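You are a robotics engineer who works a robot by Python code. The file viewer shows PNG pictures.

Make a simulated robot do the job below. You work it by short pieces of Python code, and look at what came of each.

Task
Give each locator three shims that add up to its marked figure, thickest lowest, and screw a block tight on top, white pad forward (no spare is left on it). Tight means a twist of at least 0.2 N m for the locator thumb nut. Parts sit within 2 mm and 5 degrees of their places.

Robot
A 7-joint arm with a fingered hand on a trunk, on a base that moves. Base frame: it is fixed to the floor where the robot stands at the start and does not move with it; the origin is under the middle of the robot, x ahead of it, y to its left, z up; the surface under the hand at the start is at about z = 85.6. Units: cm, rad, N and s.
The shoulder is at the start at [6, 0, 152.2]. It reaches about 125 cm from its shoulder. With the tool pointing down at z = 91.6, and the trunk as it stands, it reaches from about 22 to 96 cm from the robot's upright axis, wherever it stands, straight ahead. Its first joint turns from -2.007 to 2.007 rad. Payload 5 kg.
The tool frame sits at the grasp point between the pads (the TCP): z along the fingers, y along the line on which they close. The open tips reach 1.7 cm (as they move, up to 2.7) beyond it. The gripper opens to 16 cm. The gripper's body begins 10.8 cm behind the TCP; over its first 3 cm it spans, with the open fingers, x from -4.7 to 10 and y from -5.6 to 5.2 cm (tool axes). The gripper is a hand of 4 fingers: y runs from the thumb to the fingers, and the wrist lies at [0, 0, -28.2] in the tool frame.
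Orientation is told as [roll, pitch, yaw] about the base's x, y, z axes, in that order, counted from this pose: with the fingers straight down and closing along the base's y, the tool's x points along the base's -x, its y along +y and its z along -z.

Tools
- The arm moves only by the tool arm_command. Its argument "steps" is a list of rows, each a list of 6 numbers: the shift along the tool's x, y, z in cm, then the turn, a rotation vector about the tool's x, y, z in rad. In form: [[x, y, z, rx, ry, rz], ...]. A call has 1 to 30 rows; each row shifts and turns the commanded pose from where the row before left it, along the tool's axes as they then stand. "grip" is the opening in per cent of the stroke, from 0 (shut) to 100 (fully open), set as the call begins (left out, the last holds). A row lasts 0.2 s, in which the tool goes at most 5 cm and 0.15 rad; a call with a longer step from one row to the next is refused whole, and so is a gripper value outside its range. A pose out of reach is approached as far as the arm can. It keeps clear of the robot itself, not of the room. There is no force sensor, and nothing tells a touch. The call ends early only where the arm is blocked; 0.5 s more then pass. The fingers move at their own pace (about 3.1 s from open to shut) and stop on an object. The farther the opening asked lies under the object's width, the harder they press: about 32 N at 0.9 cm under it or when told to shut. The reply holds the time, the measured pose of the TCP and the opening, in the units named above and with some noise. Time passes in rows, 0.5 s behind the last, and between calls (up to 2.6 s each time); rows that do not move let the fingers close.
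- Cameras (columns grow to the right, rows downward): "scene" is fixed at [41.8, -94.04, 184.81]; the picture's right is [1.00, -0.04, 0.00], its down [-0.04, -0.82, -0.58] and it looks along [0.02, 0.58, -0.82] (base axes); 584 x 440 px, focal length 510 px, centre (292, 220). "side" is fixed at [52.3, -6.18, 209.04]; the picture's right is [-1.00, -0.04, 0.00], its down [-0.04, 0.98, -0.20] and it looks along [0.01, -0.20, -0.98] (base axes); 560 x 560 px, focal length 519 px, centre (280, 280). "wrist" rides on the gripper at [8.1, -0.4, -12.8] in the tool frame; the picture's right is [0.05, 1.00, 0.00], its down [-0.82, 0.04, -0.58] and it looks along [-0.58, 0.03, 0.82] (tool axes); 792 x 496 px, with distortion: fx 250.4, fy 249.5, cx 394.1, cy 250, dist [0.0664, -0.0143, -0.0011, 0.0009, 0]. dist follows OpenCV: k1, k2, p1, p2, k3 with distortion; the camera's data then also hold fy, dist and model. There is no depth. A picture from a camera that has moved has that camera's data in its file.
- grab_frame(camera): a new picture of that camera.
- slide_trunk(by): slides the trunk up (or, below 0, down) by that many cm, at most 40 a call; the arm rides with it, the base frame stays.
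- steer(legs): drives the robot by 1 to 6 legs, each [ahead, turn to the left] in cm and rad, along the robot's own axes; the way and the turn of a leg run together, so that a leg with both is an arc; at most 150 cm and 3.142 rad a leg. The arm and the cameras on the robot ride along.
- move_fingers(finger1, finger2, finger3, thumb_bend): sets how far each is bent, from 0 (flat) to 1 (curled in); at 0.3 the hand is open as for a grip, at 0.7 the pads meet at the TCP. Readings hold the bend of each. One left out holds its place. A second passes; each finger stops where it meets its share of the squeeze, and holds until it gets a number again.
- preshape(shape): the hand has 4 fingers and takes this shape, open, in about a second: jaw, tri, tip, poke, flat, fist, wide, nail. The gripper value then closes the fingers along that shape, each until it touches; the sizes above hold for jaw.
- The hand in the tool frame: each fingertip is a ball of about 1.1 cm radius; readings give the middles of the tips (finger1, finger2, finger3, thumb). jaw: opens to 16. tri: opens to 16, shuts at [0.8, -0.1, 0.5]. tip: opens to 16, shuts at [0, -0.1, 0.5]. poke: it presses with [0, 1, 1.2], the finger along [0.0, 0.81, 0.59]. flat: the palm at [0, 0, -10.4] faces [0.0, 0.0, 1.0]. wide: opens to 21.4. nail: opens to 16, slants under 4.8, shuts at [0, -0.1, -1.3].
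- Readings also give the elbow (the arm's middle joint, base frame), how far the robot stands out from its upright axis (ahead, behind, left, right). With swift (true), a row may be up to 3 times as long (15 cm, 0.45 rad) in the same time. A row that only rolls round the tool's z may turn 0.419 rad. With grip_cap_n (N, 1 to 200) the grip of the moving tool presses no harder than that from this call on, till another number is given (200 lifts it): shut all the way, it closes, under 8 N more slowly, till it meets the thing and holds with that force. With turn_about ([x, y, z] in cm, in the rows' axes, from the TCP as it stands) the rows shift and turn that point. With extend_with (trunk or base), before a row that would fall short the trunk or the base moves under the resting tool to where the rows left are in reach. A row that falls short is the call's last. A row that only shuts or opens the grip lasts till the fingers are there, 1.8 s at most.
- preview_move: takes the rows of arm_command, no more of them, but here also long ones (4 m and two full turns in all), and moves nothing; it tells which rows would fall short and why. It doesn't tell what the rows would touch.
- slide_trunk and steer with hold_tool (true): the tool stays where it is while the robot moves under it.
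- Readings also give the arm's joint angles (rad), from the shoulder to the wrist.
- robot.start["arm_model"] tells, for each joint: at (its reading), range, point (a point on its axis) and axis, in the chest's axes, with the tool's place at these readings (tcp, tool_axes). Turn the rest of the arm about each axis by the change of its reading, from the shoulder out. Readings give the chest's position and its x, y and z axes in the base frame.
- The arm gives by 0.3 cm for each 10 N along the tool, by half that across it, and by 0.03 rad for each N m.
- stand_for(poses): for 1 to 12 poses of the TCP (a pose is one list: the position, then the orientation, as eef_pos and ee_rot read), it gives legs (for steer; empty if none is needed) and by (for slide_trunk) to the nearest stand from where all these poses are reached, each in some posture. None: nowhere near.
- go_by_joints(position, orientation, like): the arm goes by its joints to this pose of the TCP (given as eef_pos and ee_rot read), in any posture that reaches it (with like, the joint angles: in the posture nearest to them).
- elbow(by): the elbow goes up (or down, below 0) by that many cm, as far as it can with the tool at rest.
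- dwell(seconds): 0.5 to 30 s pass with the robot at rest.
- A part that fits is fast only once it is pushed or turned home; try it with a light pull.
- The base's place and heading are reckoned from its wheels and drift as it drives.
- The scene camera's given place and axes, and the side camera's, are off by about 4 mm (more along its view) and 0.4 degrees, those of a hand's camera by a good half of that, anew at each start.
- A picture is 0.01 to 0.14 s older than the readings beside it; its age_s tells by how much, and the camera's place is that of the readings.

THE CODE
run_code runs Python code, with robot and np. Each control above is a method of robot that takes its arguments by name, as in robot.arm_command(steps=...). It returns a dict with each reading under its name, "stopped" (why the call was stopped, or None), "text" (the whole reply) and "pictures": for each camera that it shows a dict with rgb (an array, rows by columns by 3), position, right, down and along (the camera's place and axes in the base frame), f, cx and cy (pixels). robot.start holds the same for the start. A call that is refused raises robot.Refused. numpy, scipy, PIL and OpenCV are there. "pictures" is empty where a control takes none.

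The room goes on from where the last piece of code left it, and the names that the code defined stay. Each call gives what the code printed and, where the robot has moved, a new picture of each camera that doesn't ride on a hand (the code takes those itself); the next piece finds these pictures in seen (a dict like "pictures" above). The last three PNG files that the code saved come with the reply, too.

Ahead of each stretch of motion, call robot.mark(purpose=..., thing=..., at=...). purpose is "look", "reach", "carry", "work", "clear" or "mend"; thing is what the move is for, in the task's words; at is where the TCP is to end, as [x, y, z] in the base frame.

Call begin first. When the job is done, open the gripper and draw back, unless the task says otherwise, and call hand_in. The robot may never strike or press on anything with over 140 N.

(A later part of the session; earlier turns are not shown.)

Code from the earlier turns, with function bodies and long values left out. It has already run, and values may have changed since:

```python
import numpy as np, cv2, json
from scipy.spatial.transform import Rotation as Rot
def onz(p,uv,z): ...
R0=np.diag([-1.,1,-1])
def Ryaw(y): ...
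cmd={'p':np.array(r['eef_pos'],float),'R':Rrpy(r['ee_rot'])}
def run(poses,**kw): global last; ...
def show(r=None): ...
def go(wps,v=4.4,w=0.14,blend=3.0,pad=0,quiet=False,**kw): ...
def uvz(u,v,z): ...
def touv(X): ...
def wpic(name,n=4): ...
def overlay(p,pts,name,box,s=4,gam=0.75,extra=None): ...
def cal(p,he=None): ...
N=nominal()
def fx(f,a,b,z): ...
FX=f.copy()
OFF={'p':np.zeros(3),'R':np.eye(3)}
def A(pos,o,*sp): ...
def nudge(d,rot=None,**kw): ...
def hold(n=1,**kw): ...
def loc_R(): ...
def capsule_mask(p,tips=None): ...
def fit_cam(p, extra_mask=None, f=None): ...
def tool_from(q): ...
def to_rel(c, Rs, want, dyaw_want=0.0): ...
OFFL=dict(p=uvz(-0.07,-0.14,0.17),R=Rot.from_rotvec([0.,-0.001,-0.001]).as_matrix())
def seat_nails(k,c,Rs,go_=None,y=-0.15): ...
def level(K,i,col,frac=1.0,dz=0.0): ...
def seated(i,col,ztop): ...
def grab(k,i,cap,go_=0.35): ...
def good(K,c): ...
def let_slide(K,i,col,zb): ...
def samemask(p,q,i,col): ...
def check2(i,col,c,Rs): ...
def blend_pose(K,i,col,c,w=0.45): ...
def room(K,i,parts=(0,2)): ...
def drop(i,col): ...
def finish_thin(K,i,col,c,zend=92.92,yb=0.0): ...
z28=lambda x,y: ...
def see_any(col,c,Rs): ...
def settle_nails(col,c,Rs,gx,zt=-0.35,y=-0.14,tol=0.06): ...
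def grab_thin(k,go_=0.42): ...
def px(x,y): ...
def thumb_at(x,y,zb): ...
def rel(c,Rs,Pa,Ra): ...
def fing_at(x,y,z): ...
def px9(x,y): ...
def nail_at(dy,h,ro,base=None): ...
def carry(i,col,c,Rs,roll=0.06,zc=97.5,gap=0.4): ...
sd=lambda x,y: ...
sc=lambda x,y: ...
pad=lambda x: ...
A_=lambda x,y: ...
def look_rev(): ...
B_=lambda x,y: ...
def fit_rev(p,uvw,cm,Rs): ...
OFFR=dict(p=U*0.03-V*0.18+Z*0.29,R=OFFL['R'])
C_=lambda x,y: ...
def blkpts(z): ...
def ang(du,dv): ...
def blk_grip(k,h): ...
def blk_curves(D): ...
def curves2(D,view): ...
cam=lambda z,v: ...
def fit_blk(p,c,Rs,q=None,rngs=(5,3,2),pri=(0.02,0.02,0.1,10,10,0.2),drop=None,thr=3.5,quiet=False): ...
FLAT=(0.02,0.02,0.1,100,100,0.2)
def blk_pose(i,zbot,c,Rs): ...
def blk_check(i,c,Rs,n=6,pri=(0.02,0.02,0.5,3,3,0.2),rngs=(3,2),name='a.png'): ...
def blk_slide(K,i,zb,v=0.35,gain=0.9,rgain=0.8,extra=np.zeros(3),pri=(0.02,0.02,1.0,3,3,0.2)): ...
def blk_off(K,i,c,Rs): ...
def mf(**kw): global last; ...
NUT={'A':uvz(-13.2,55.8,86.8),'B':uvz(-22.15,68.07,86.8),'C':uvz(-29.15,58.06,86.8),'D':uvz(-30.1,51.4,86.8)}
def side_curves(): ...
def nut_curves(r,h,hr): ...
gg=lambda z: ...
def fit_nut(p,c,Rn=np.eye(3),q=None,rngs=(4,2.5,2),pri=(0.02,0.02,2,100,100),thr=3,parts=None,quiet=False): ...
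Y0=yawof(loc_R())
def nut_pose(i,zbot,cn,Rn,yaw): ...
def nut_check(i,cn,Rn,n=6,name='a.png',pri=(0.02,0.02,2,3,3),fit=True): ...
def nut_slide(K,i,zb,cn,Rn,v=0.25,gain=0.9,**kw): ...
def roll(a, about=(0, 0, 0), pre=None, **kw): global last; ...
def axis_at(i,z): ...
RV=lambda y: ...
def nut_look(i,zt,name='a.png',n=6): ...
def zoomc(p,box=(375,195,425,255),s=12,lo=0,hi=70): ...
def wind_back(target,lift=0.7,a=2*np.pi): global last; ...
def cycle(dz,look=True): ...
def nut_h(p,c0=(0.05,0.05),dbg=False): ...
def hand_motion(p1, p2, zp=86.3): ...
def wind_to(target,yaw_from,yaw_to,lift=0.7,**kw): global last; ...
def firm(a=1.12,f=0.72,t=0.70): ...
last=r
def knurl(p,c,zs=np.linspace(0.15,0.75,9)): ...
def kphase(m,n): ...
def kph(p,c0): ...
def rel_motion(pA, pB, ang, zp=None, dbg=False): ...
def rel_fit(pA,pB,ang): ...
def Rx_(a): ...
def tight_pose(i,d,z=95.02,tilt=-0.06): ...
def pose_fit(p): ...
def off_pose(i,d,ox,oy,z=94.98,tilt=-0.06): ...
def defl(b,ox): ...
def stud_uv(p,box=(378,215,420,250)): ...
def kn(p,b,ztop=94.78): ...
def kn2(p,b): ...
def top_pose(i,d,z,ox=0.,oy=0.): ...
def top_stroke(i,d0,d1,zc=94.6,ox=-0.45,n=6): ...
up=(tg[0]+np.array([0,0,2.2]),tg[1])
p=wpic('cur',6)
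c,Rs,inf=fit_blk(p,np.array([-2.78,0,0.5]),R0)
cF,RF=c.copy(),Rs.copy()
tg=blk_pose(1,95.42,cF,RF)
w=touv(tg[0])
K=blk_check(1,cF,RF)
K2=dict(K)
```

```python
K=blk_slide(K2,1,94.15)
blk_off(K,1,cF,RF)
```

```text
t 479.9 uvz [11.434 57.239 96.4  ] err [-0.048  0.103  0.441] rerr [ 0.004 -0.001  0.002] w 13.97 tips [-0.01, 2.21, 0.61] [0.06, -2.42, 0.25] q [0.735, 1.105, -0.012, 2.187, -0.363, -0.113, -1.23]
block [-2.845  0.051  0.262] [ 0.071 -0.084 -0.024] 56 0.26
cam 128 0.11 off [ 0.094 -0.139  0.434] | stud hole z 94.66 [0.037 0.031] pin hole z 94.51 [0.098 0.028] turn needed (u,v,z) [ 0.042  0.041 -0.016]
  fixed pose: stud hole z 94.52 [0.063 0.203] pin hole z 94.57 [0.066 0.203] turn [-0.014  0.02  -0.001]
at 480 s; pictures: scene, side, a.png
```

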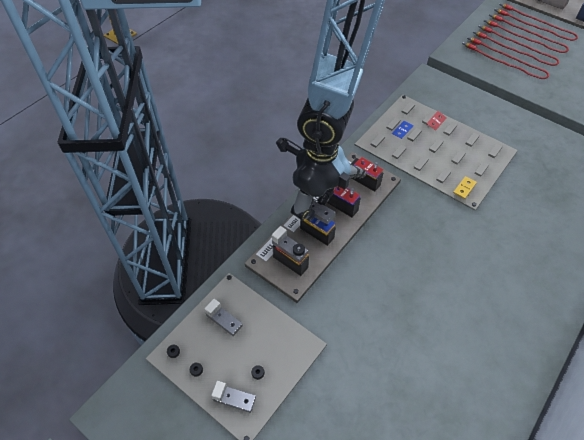

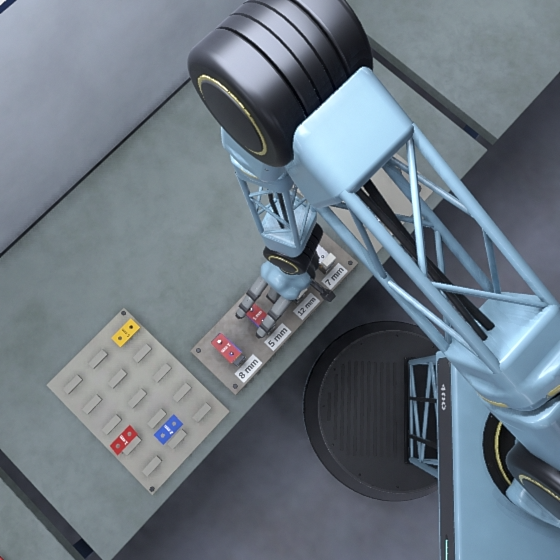

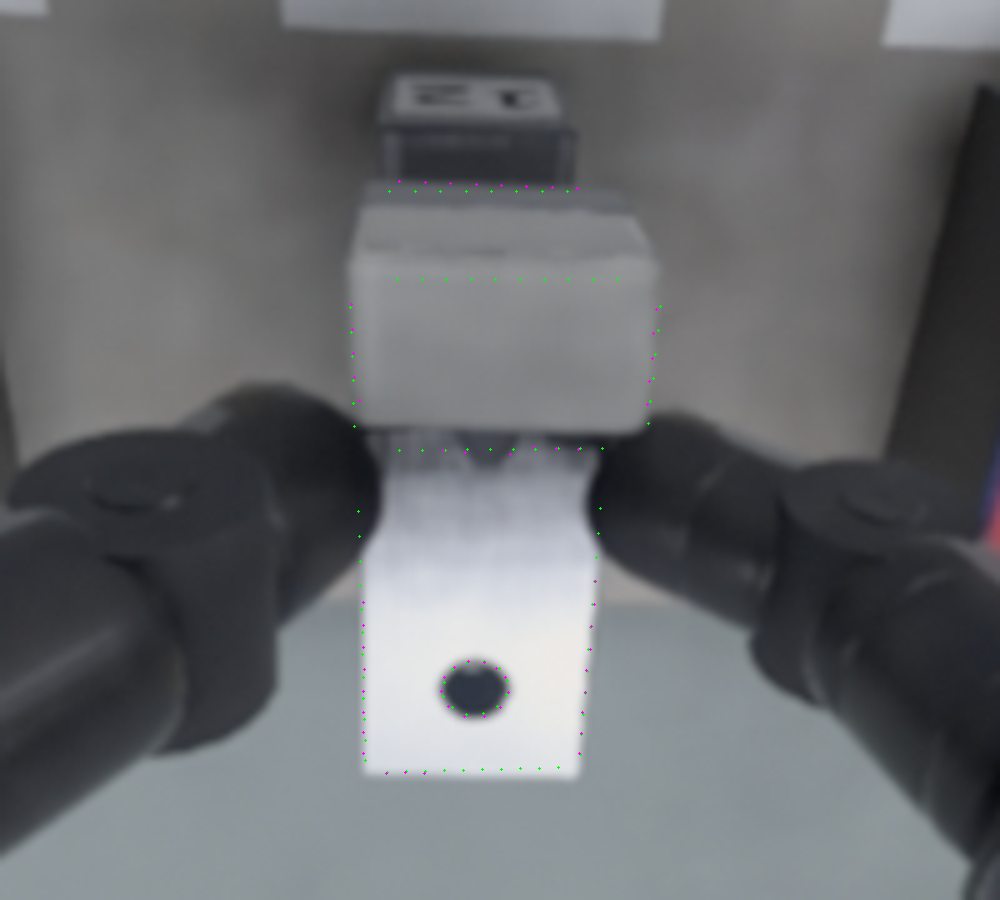

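```python
p=K['p']
def piv(c,Rs,a,pv=np.array([0,0,0.5])):
    Q=Rot.from_rotvec([0,a,0]).as_matrix(); return pv+Q@(c-pv),Q@Rs
for a in (-0.10,-0.13,-0.16):
    c0,R0_=piv(cF,RF,a)
    c,Rs,inf=fit_blk(p,c0,R0_,rngs=(3,2),pri=(0.02,0.02,0.5,3,1,0.2))
    K3=blk_off(K,1,c,Rs)
overlay(p,inf['uv'],'a.png',(300,130,500,310),5,extra=inf['e'])
```

```text
block [-2.85   0.046  0.23 ] [ 0.025 -0.144 -0.009] 75 0.22
  fixed pose: stud hole z 94.70 [-0.016 -0.056] pin hole z 94.33 [-0.019 -0.075] turn [ 0.102 -0.004  0.001]
block [-2.834  0.045  0.213] [ 0.028 -0.142 -0.01 ] 77 0.24
  fixed pose: stud hole z 94.71 [-0.012 -0.037] pin hole z 94.36 [-0.01  -0.054] turn [ 0.099 -0.001 -0.   ]
block [-2.799  0.043  0.173] [ 0.026 -0.141 -0.01 ] 73 0.21
  fixed pose: stud hole z 94.75 [-0.011 -0.003] pin hole z 94.40 [-0.011 -0.02 ] turn [ 0.098 -0.003 -0.   ]
at 480 s; pictures: a.png
```

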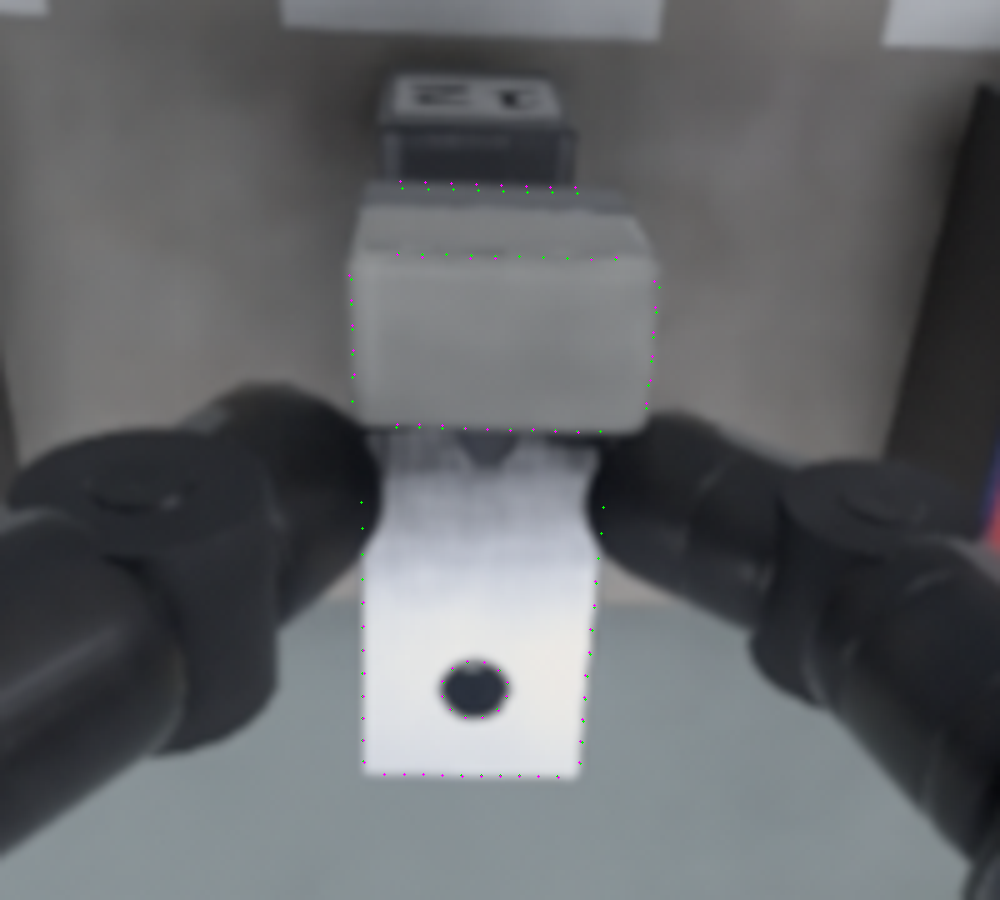

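```python
c0,R0_=piv(cF,RF,-0.13)
c,Rs,inf=fit_blk(p,c0,R0_,rngs=(3,2),pri=(0.02,0.02,0.5,3,1,0.2))
cF,RF=c,Rs
K3=blk_off(K,1,cF,RF)
robot.mark(purpose="mend", thing="block for the 12 mm locator (level it on the stud)", at=[float(x) for x in cmd['p']])
K=blk_slide(K3,1,94.62,v=0.12,rgain=1.0)
K=blk_off(K,1,cF,RF)
```

```text
block [-2.834  0.045  0.213] [ 0.028 -0.142 -0.01 ] 77 0.24
  fixed pose: stud hole z 94.71 [-0.012 -0.037] pin hole z 94.36 [-0.01  -0.054] turn [ 0.099 -0.001 -0.   ]
t 480.7 uvz [11.456 57.496 96.43 ] err [0.054 0.054 0.279] rerr [-0.004  0.003  0.001] w 13.96 tips [0.03, 2.34, 0.59] [0.06, -2.42, 0.25] q [0.784, 1.107, 0.044, 2.121, -0.38, 0.061, -1.232]
block [-2.781  0.045  0.249] [ 0.007 -0.096 -0.   ] 75 0.27
cam 128 0.12 off [ 0.039 -0.061  0.372] | stud hole z 94.53 [0.028 0.037] pin hole z 94.69 [0.001 0.033] turn needed (u,v,z) [-0.045 -0.014  0.008]
  fixed pose: stud hole z 94.56 [ 0.057 -0.082] pin hole z 94.56 [ 0.069 -0.082] turn [-0.     0.007 -0.003]
at 481 s; pictures: scene, side, a.png
```

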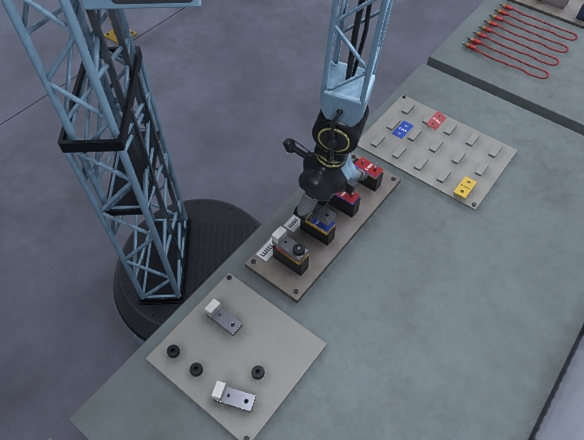

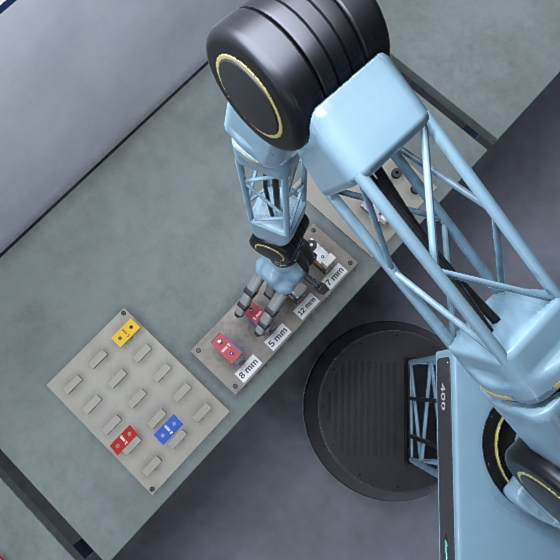

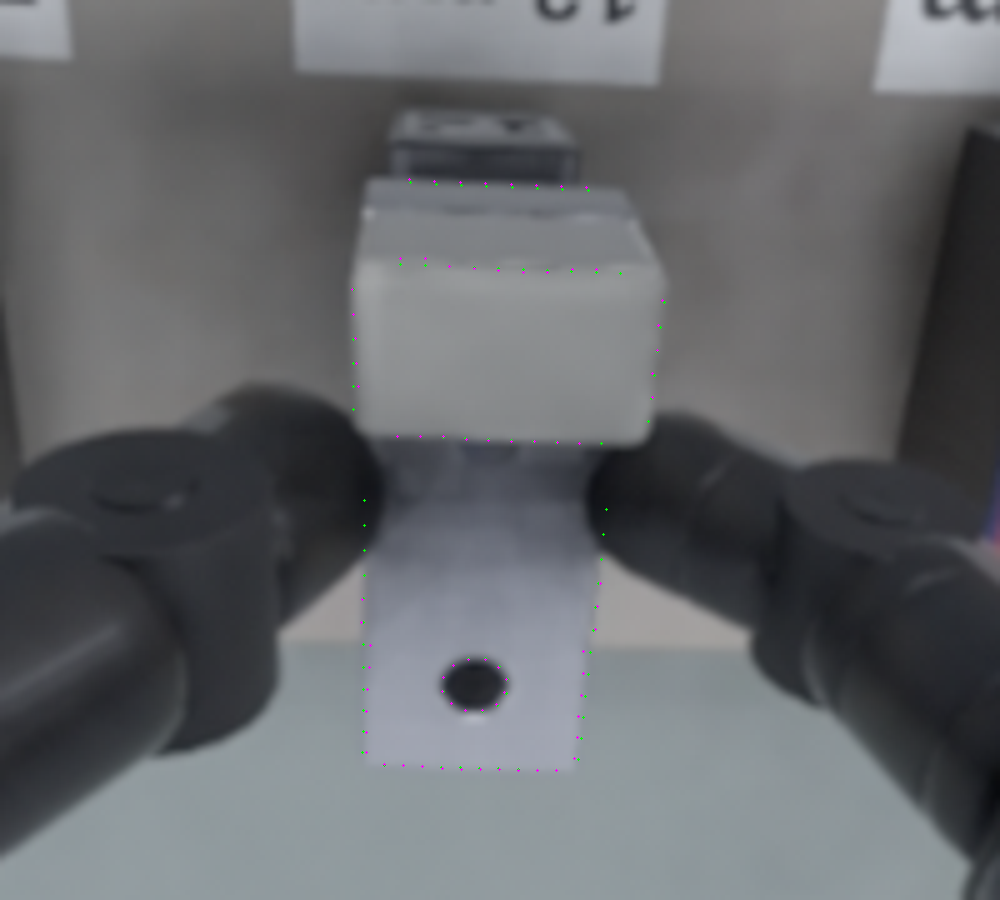

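```python
c,Rs,inf=fit_blk(K['p'],np.array([-2.79,0.045,0.25]),Rot.from_rotvec([0.015,-0.1,-0.003]).as_matrix()@R0,rngs=(3,2),pri=(0.02,0.02,0.5,0.5,1,0.2))
cF,RF=c,Rs
K3=blk_off(K,1,cF,RF)
robot.mark(purpose="carry", thing="block for the 12 mm locator", at=[float(x) for x in fx(FX,10,-2.75,94.1)])
K=blk_slide(K3,1,93.7,v=0.25,gain=0.5,rgain=0.8)
KF=blk_off(K,1,cF,RF)
```

```text
block [-2.782  0.045  0.25 ] [ 0.006 -0.096 -0.   ] 75 0.27
  fixed pose: stud hole z 94.53 [0.027 0.036] pin hole z 94.69 [0.001 0.032] turn [-0.045 -0.015  0.008]
t 481.7 uvz [11.508 57.372 95.58 ] err [0.021 0.125 0.356] rerr [ 0.005  0.005 -0.003] w 13.96 tips [0.03, 2.34, 0.59] [0.06, -2.42, 0.25] q [0.745, 1.124, 0.012, 2.131, -0.374, -0.002, -1.218]
block [-2.788  0.05   0.24 ] [ 0.053 -0.113 -0.016] 75 0.3
cam 128 0.11 off [ 0.064 -0.081  0.383] | stud hole z 93.71 [0.057 0.018] pin hole z 93.70 [0.093 0.017] turn needed (u,v,z) [ 0.002  0.039 -0.01 ]
  fixed pose: stud hole z 93.70 [-0.     0.048] pin hole z 93.75 [-0.029  0.047] turn [-0.014 -0.007  0.008]
at 482 s; pictures: scene, side, a.png
```

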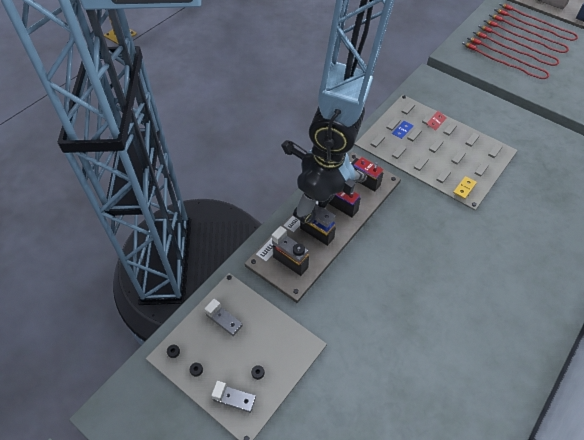

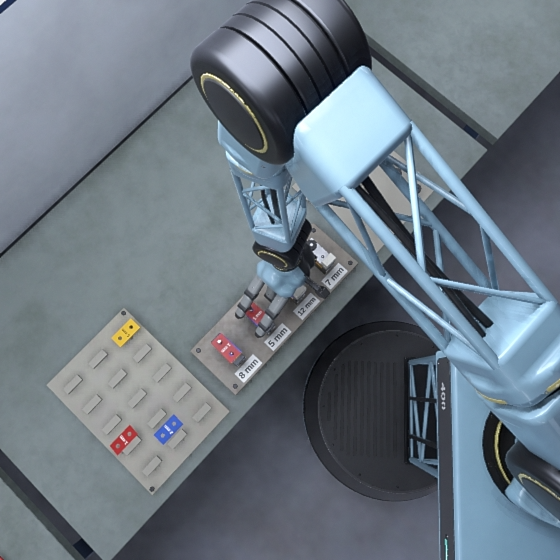

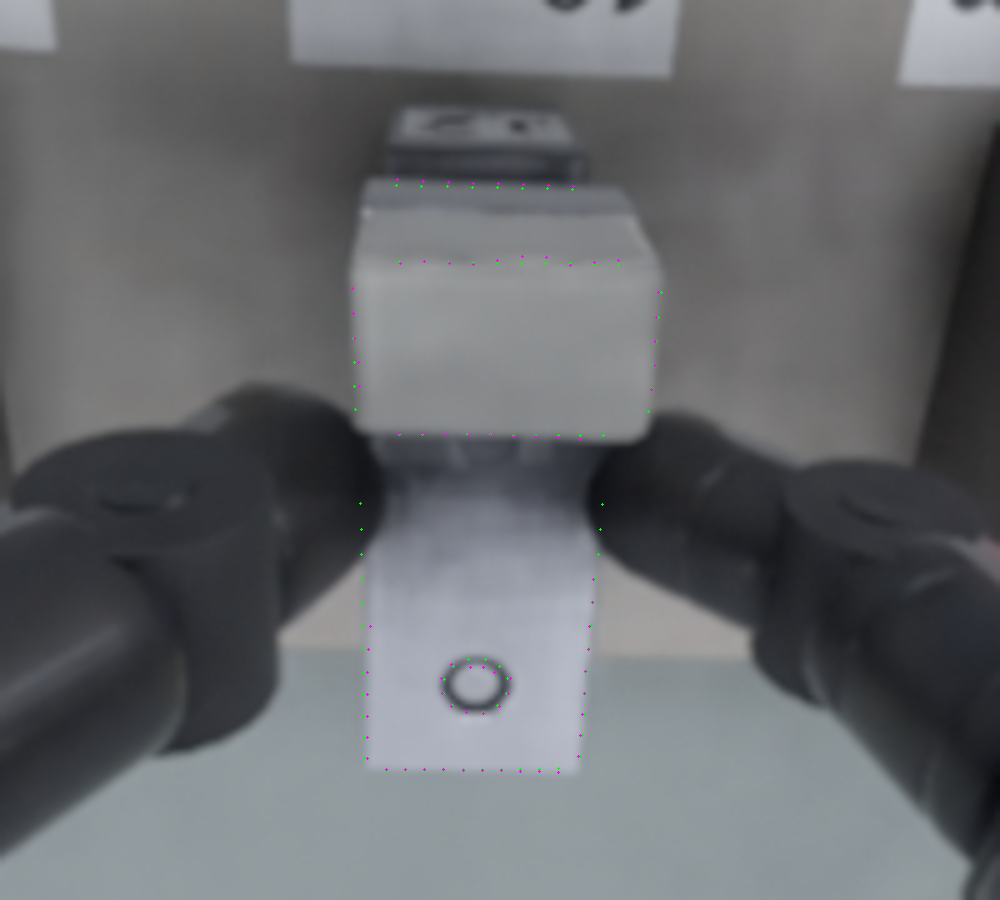

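```python
RF=Rot.from_rotvec([0.014,-0.11,-0.003]).as_matrix()@R0; cF=np.array([-2.785,0.047,0.245])
K3=blk_off(K,1,cF,RF)
K=blk_slide(K3,1,92.7,v=0.3,gain=0.5,rgain=0.3)
KF=blk_off(K,1,cF,RF)
```

```text
fixed pose: stud hole z 93.70 [0.008 0.026] pin hole z 93.70 [-0.011  0.026] turn [-0.001  0.001  0.005]
t 482.8 uvz [11.532 57.431 94.48 ] err [0.072 0.114 0.258] rerr [ 0.005  0.005 -0.005] w 13.96 tips [0.03, 2.34, 0.59] [0.06, -2.42, 0.25] q [0.744, 1.147, 0.009, 2.115, -0.374, -0.009, -1.216]
block [-2.763  0.041  0.248] [ 0.066 -0.105 -0.019] 59 0.31
cam 128 0.1 off [ 0.019 -0.05   0.285] | stud hole z 92.60 [0.128 0.014] pin hole z 92.63 [0.176 0.014] turn needed (u,v,z) [-0.008  0.052 -0.013]
  fixed pose: stud hole z 92.60 [ 0.054 -0.015] pin hole z 92.61 [ 0.035 -0.015] turn [-0.003  0.001  0.005]
at 483 s; pictures: scene, side, a.png
```

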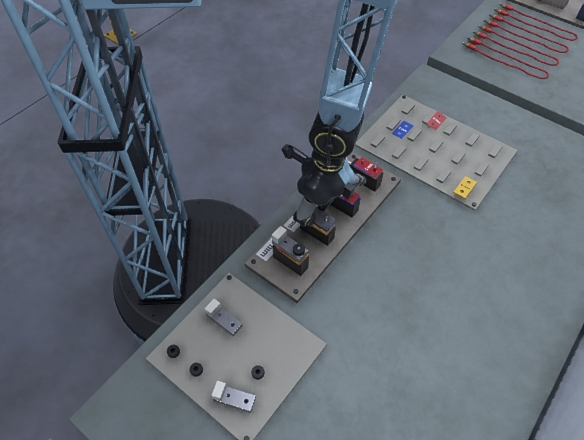

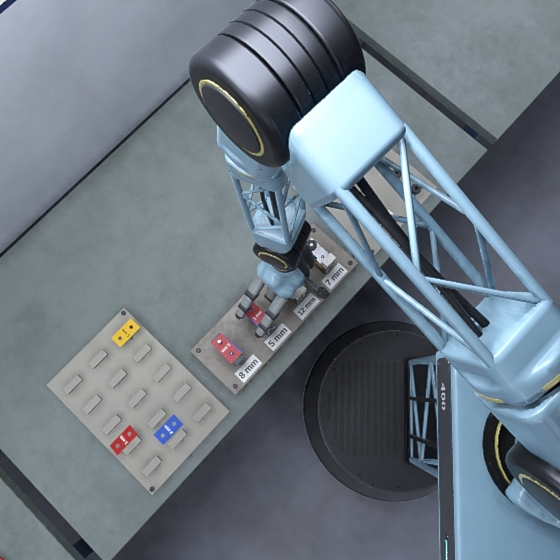

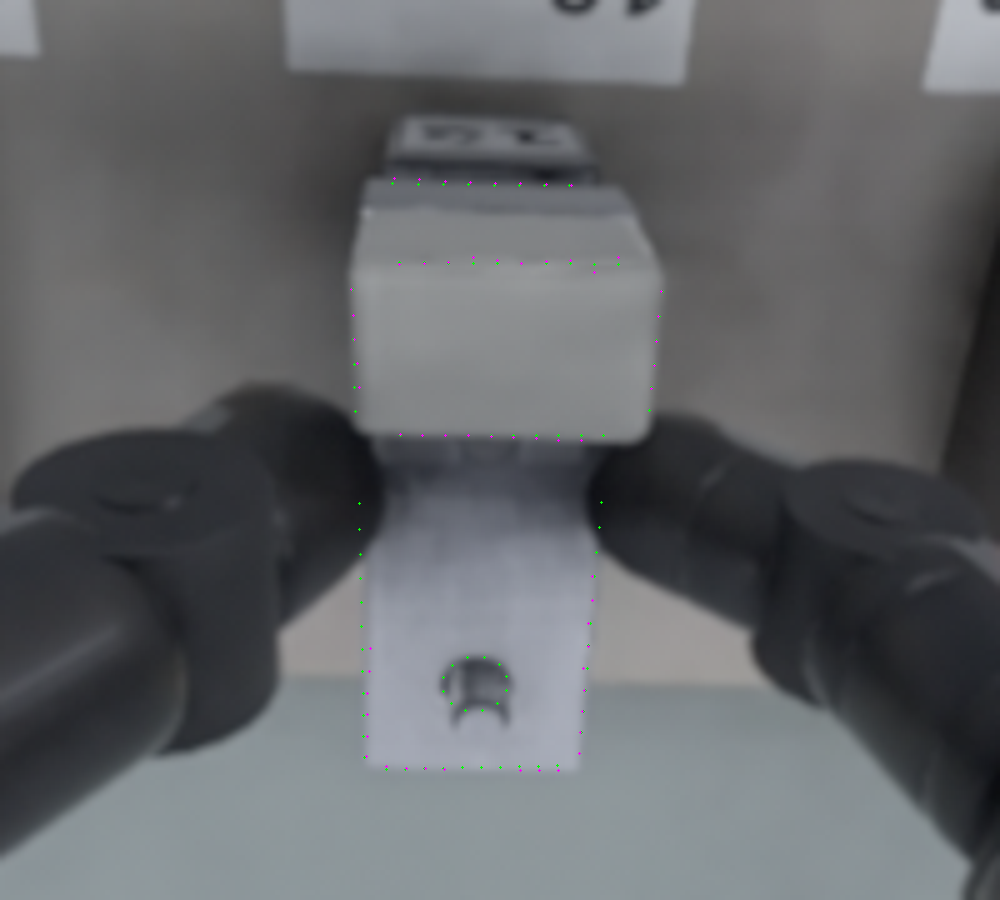

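```python
K=blk_slide(KF,1,92.17,v=0.3,gain=0.4,rgain=0.0)
KF=blk_off(K,1,cF,RF)
```

```text
t 483.5 uvz [11.537 57.375 94.13 ] err [0.022 0.134 0.334] rerr [ 0.005  0.005 -0.005] w 13.96 tips [0.03, 2.34, 0.59] [0.06, -2.42, 0.25] q [0.742, 1.155, 0.007, 2.11, -0.374, -0.012, -1.215]
block [-2.775  0.052  0.243] [ 0.06  -0.109 -0.019] 60 0.31
cam 128 0.11 off [ 0.071 -0.062  0.292] | stud hole z 92.18 [0.036 0.015] pin hole z 92.20 [0.083 0.015] turn needed (u,v,z) [-0.004  0.046 -0.013]
  fixed pose: stud hole z 92.18 [-0.019  0.004] pin hole z 92.19 [-0.038  0.004] turn [-0.003  0.001  0.005]
at 484 s; pictures: scene, side, a.png
```

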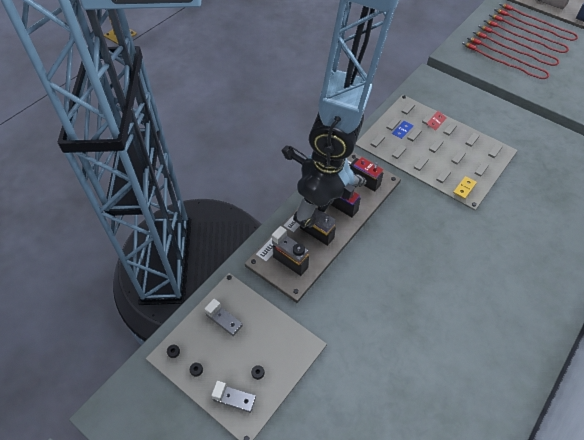

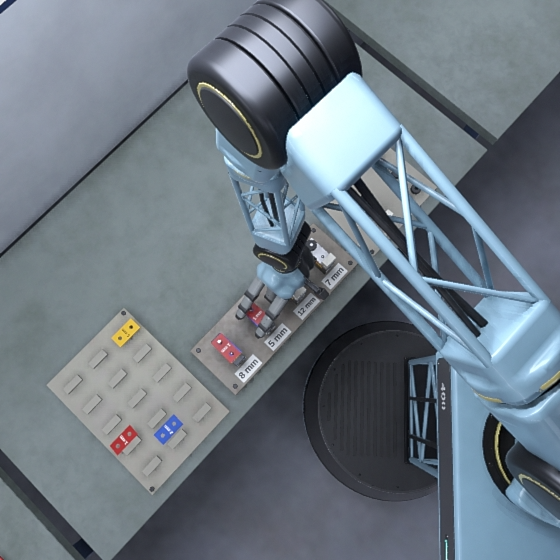

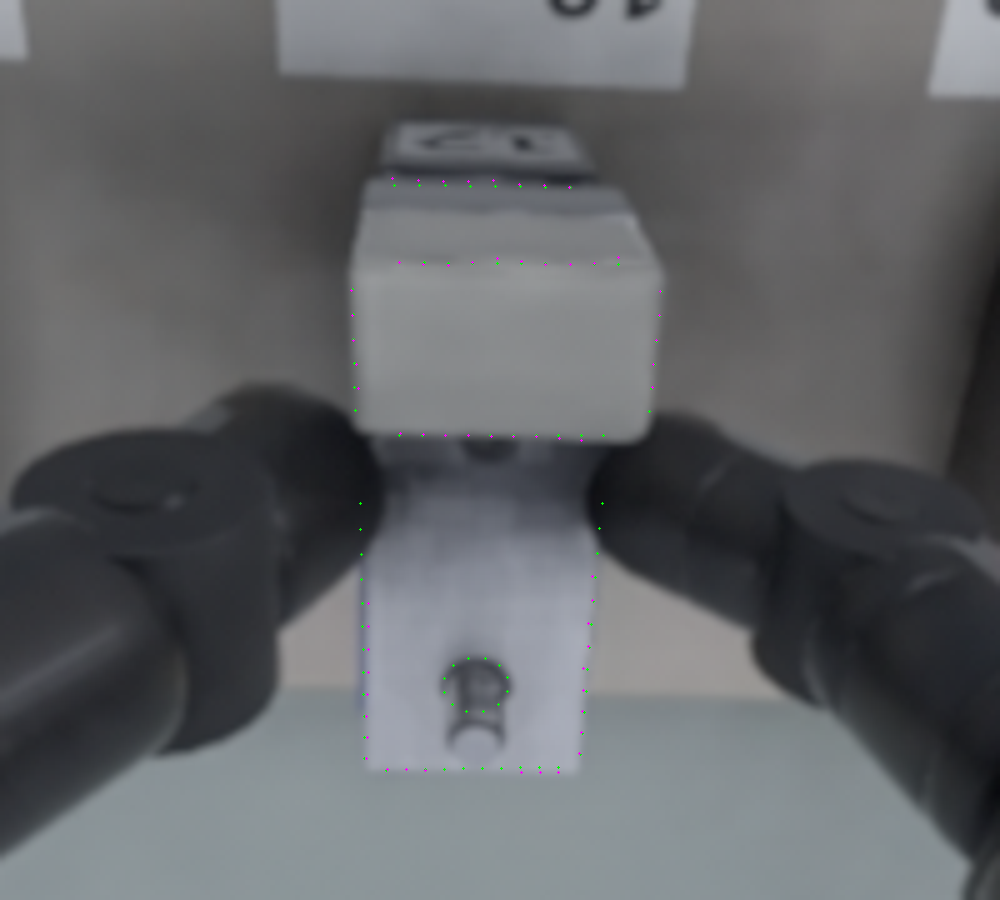

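```python
def release_block(i,z=99.0):
    tg=A(fx(FX,10*i,-2.6,z),Ryaw(Y0))
    robot.mark(purpose="clear", thing="block on the %s locator"%NAMES[i], at=[float(x) for x in tg[0]])
    mf(finger2=0.595,thumb_bend=0.595)
    go([(cmd['p']+np.array([0,0,3.0]),cmd['R']),tg],v=2.0,blend=1.0)
    p=wpic('blk%d'%i,6); capsule_mask(p); q_,inf=fit_cam(p); t,R=tool_from(q_)
    c0=R.T@(fx(FX,10*i,0,93.56)-t); Rs0=R.T@loc_R()
    c,Rs,inf=fit_blk(p,c0,Rs0,rngs=(3,2),pri=(0.02,0.02,0.5,3,3,0.2))
    print('block top at',touv(t+R@c),'want',touv(fx(FX,10*i,0,93.56)),'turn',Rot.from_matrix(R@Rs@loc_R().T).as_rotvec())
    overlay(p,inf['uv'],'b.png',(300,90,500,290),4)
NAMES=['7 mm','12 mm','5 mm','8 mm']
release_block(1)
r=robot.preshape(shape='nail'); last.update(r); print(r['fingertips'])
```

```text
t 484.8 uvz [11.547 57.248 94.09 ] err [-0.068  0.224  0.294] rerr [ 0.005  0.005 -0.005] w 15.0 tips [-0.04, 3.21, 0.61] [0.07, -3.49, 0.44] q [0.742, 1.155, 0.007, 2.11, -0.374, -0.012, -1.215]
t 486.1 uvz [11.612 57.586 99.12 ] err [0.117 0.101 0.3  ] rerr [ 0.002  0.006 -0.002] w 15.0 tips [-0.04, 3.21, 0.61] [0.07, -3.49, 0.44] q [0.677, 1.042, -0.045, 2.239, -0.274, -0.138, -1.288]
block [-2.629 -0.105  5.652] [ 0.004 -0.003  0.   ] 85 0.25
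block top at [11.465 60.122 93.535] want [11.489 60.122 93.56 ] turn [-0.003  0.008 -0.   ]
[[2.93, 12.51, -1.49], [0.11, 8.84, 0.7], [-3.05, 12.43, -1.5], [-0.03, -8.97, 0.52]]
at 487 s; pictures: scene, side, b.png
```

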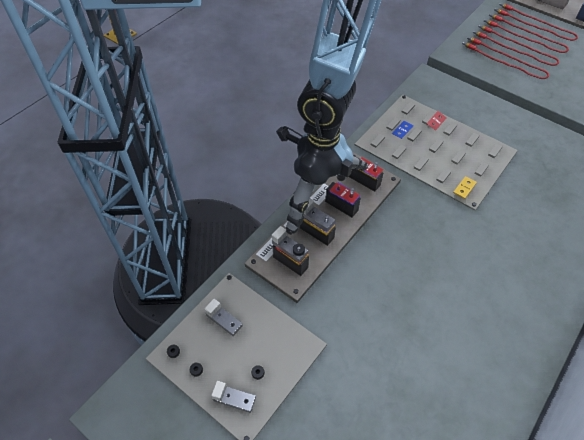

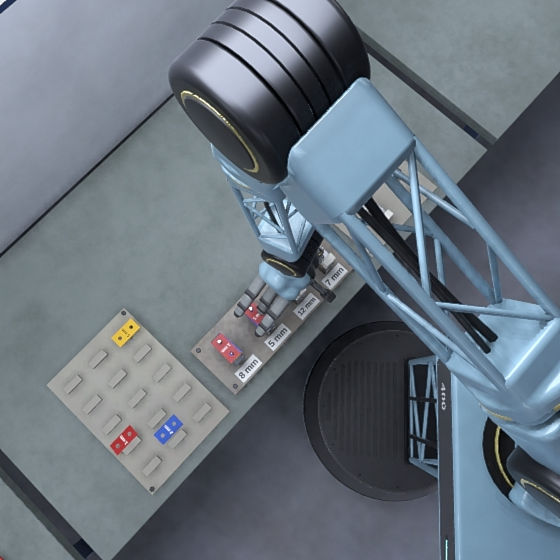

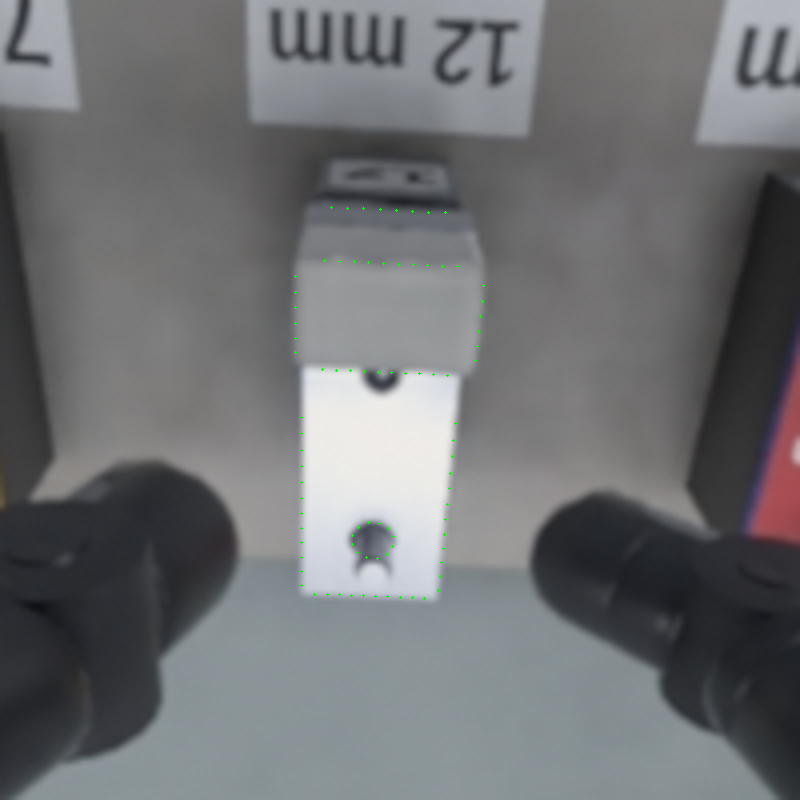

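```python
OFF.update(OFFR)
YN=Y0+0.84
def nut_approach(name,i,via):
    n=NUT[name].copy(); n[2]=88.0
    robot.mark(purpose="reach", thing="thumb nut for the %s locator"%NAMES[i], at=[float(n[0]),float(n[1]),85.6])
    go(via+[A(n+np.array([0,0,3.0]),Ryaw(YN)),A(n,Ryaw(YN))],grip=22,grip_cap_n=8,v=3.8)
    p=wpic('cur',6); capsule_mask(p)
    return p
p=nut_approach('D',1,[A(uvz(-4,56.5,99.0),Ryaw(Y0+0.25)),A(uvz(-16,54.5,97.3),Ryaw(Y0+0.55))])
cn,Rn,inf=fit_nut(p,np.array([0,0,1.2]),rngs=(8,4,2))
overlay(p,inf['uv'],'a.png',(320,150,480,290),7)
print(last['fingertips'])
```

```text
t 490.4 uvz [-29.743  51.209  88.23 ] err [-0.032  0.535  0.52 ] rerr [ 0.003  0.002 -0.003] w 3.63 tips [0.01, 2.85, -1.2] [-0.01, -3.13, -1.43] q [1.693, 1.293, 0.15, 1.801, -1.237, 0.157, -2.115]
nut [-0.695  0.026  1.993] [-0.     0.001  0.   ] 35 0.44
[[2.98, 12.37, -1.28], [0.01, 2.85, -1.2], [-3.05, 12.3, -1.34], [-0.01, -3.13, -1.43]]
at 490 s; pictures: scene, side, a.png
```

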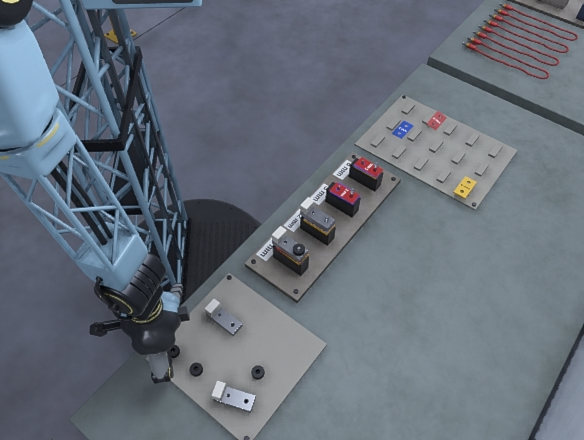

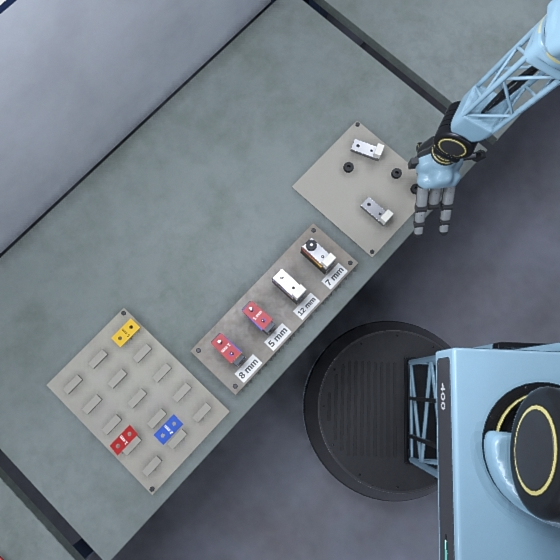

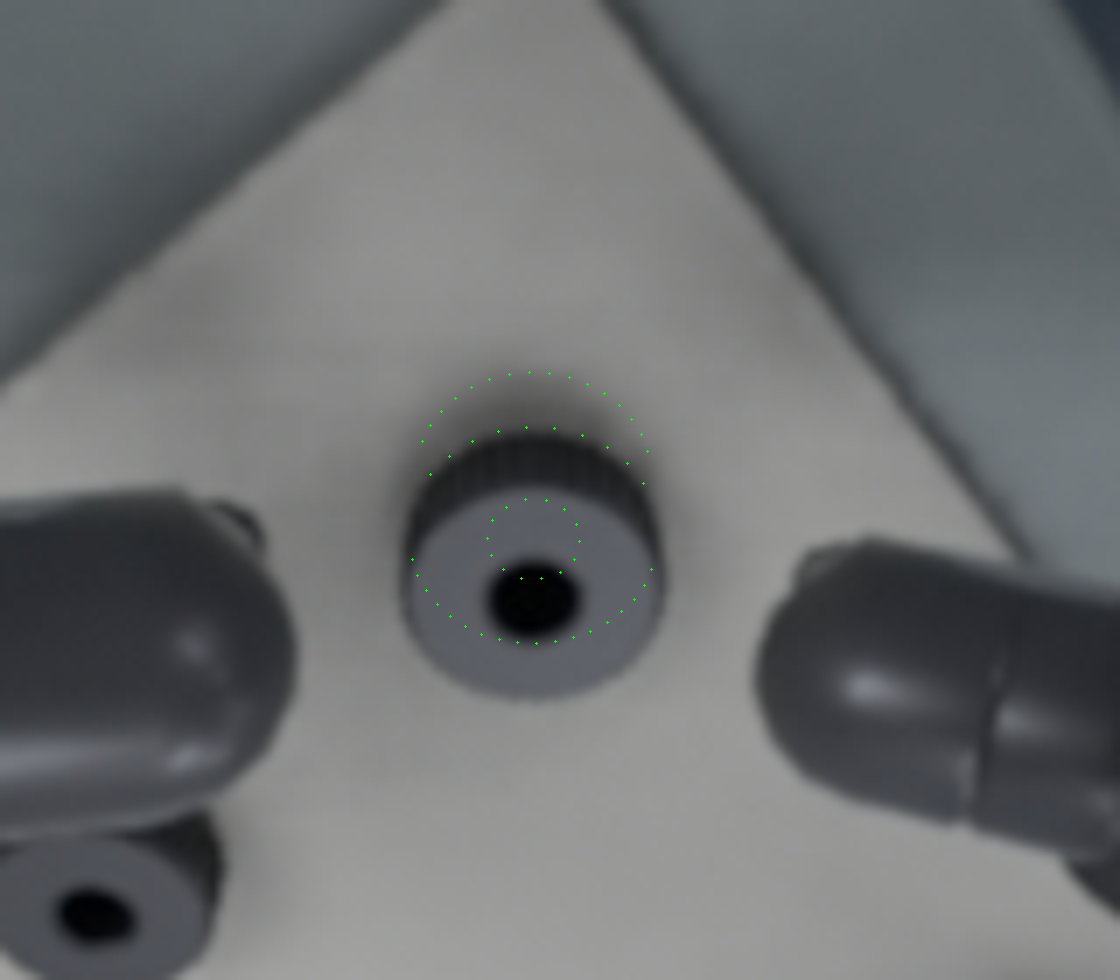

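```python
def nut_find(p,z0):
    from scipy.ndimage import gaussian_filter
    img=p['rgb'].mean(2); x0,y0=378,205
    sub=img[y0:y0+55,x0:x0+40]
    dog=gaussian_filter(sub,3)-gaussian_filter(sub,7)
    dog[:8]=1e3;dog[-5:]=1e3;dog[:,:6]=1e3;dog[:,-6:]=1e3
    g=gaussian_filter(sub,2.5); g[:8]=1e3
    j=np.unravel_index((g+dog).argmin(),dog.shape)
    X=np.array(onz(cal(N),np.array([x0+j[1],y0+j[0]],float),z0)).ravel()
    print('hole px',x0+j[1],y0+j[0],X.round(2))
    cn,Rn,inf=fit_nut(p,X,rngs=(3,2,2))
    overlay(p,inf['uv'],'a.png',(320,150,480,290),7)
    return cn,Rn
cn,Rn=nut_find(p,1.4)
```

```text
hole px 396 235 [-0.96  0.02  1.4 ]
nut [-0.984  0.035  1.327] [-0.     0.001  0.   ] 57 0.2
at 490 s; pictures: a.png
```

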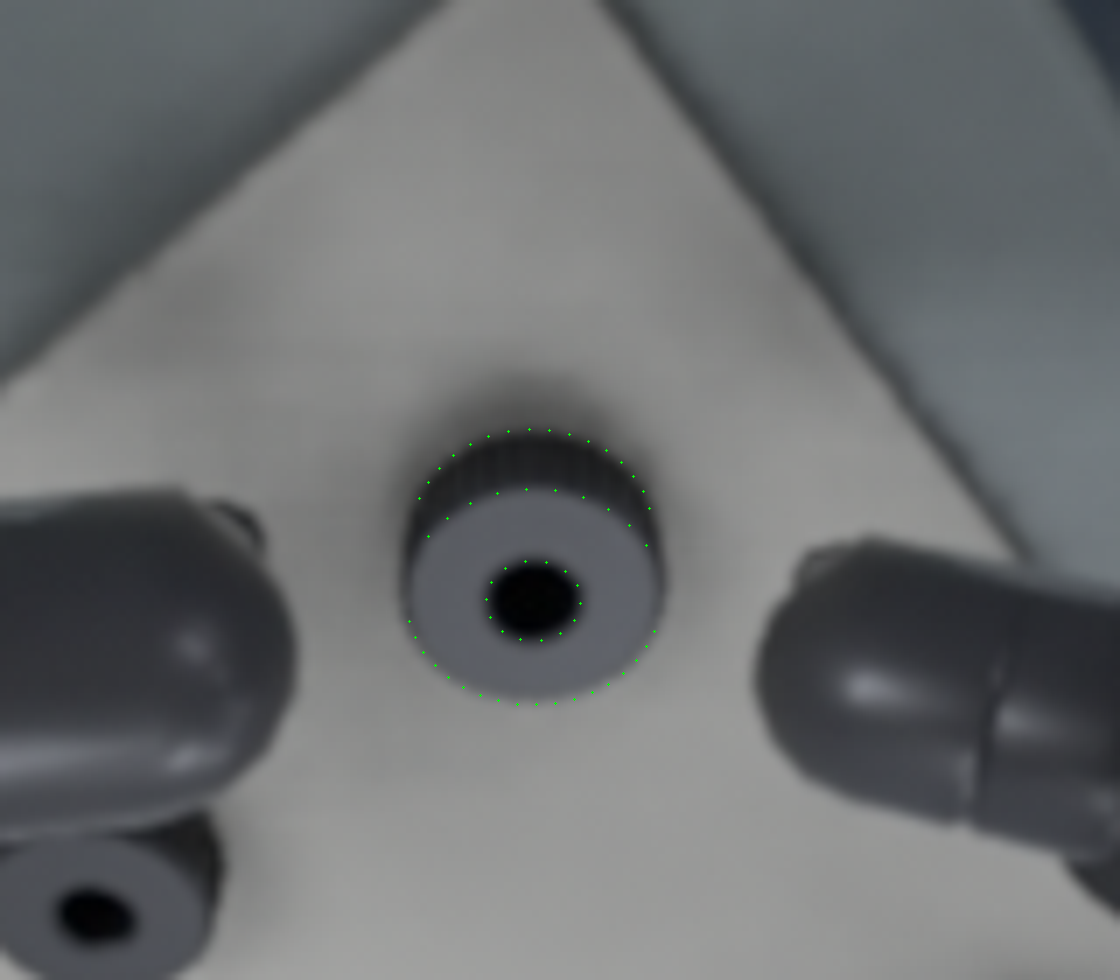

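```python
def nut_down(cn,steady=np.array([-0.1,0.25,0.33]),want=np.array([0,-0.05,-1.2])):
    pm=np.array(last['eef_pos'])
    base=pm-steady
    base=0.7*base+0.3*cmd['p']
    tg=(base+cmd['R']@(cn-want),cmd['R'])
    go([(tg[0]+np.array([0,0,1.7]),tg[1]),tg],v=0.9,blend=0.6)
    p=wpic('cur',5); capsule_mask(p)
    c,R_,inf=fit_nut(p,want.copy(),rngs=(5,3,2))
    overlay(p,inf['uv'],'a.png',(320,170,480,300),7)
    return c,R_
cn,Rn=nut_down(cn)
```

```text
t 491.9 uvz [-29.121  51.755  85.54 ] err [-0.222  0.242  0.225] rerr [ 0.005  0.003 -0.004] w 3.6 tips [0.01, 2.85, -1.2] [-0.01, -3.13, -1.43] q [1.644, 1.34, 0.113, 1.766, -1.243, 0.122, -2.075]
nut [-0.091 -0.072 -1.246] [-0.     0.003  0.   ] 58 0.24
at 492 s; pictures: scene, side, a.png
```

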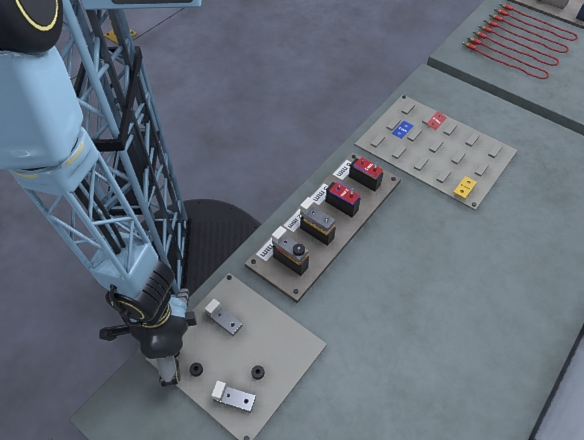

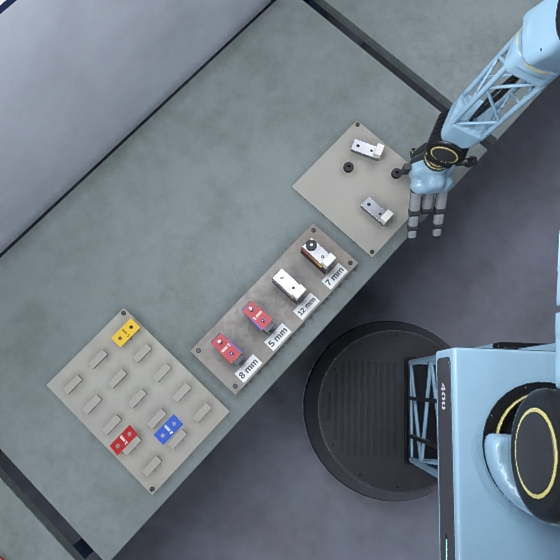

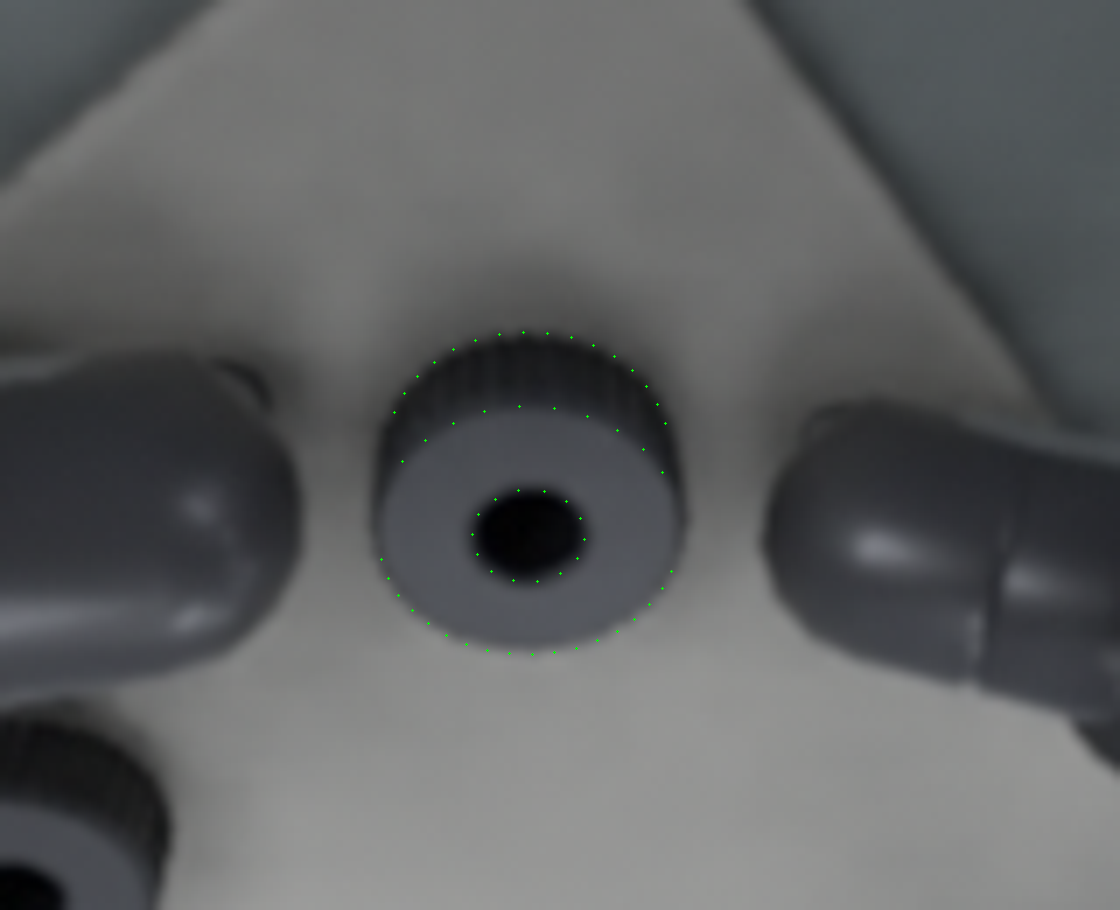

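```python
def nut_pick(cn,i):
    pt=cmd['p']+cmd['R']@np.array([cn[0]*0.9,0,0])
    run([(pt,cmd['R']),(pt,cmd['R']),(pt,cmd['R'])],grip=0,grip_cap_n=8); show(last)
    robot.mark(purpose="carry", thing="thumb nut for the %s locator"%NAMES[i], at=[float(x) for x in fx(FX,10*i,0,94.1)])
    nudge(np.array([0,0,2.0]),v=0.8)
    mf(finger1=0,finger3=0)
    p=wpic('cur',6); capsule_mask(p)
    c,R_,inf=fit_nut(p,np.array([0,-0.07,-1.25]),rngs=(3,2),pri=(0.02,0.02,2,3,3))
    overlay(p,inf['uv'],'a.png',(320,170,480,300),7)
    print(last['fingertips'])
    return c,R_
cn,Rn=nut_pick(cn,1)
```

```text
t 493.8 uvz [-28.781  51.768  85.55 ] err [-0.073  0.481  0.235] rerr [ 0.011  0.007 -0.001] w 2.07 tips [0.04, 1.97, -1.32] [0.02, -2.41, -1.4] q [1.662, 1.342, 0.134, 1.765, -1.239, 0.145, -2.093]
t 494.8 uvz [-29.031  51.876  87.63 ] err [-0.153  0.221  0.315] rerr [ 0.001  0.004 -0.004] w 2.06 tips [0.04, 1.97, -1.32] [0.02, -2.41, -1.4] q [1.656, 1.302, 0.129, 1.798, -1.237, 0.138, -2.086]
t 495.7 uvz [-29.026  51.898  87.55 ] err [-0.133  0.211  0.235] rerr [ 0.002  0.004 -0.004] w 11.9 tips [0.04, 1.97, -1.32] [0.02, -2.41, -1.4] q [1.656, 1.302, 0.129, 1.799, -1.237, 0.136, -2.086]
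nut [-0.024 -0.17  -1.248] [-0.013  0.035  0.   ] 48 0.19
[[3.0, 10.5, -0.04], [0.04, 1.97, -1.32], [-2.97, 10.99, -0.31], [0.02, -2.41, -1.4]]
at 496 s; pictures: scene, side, a.png
```

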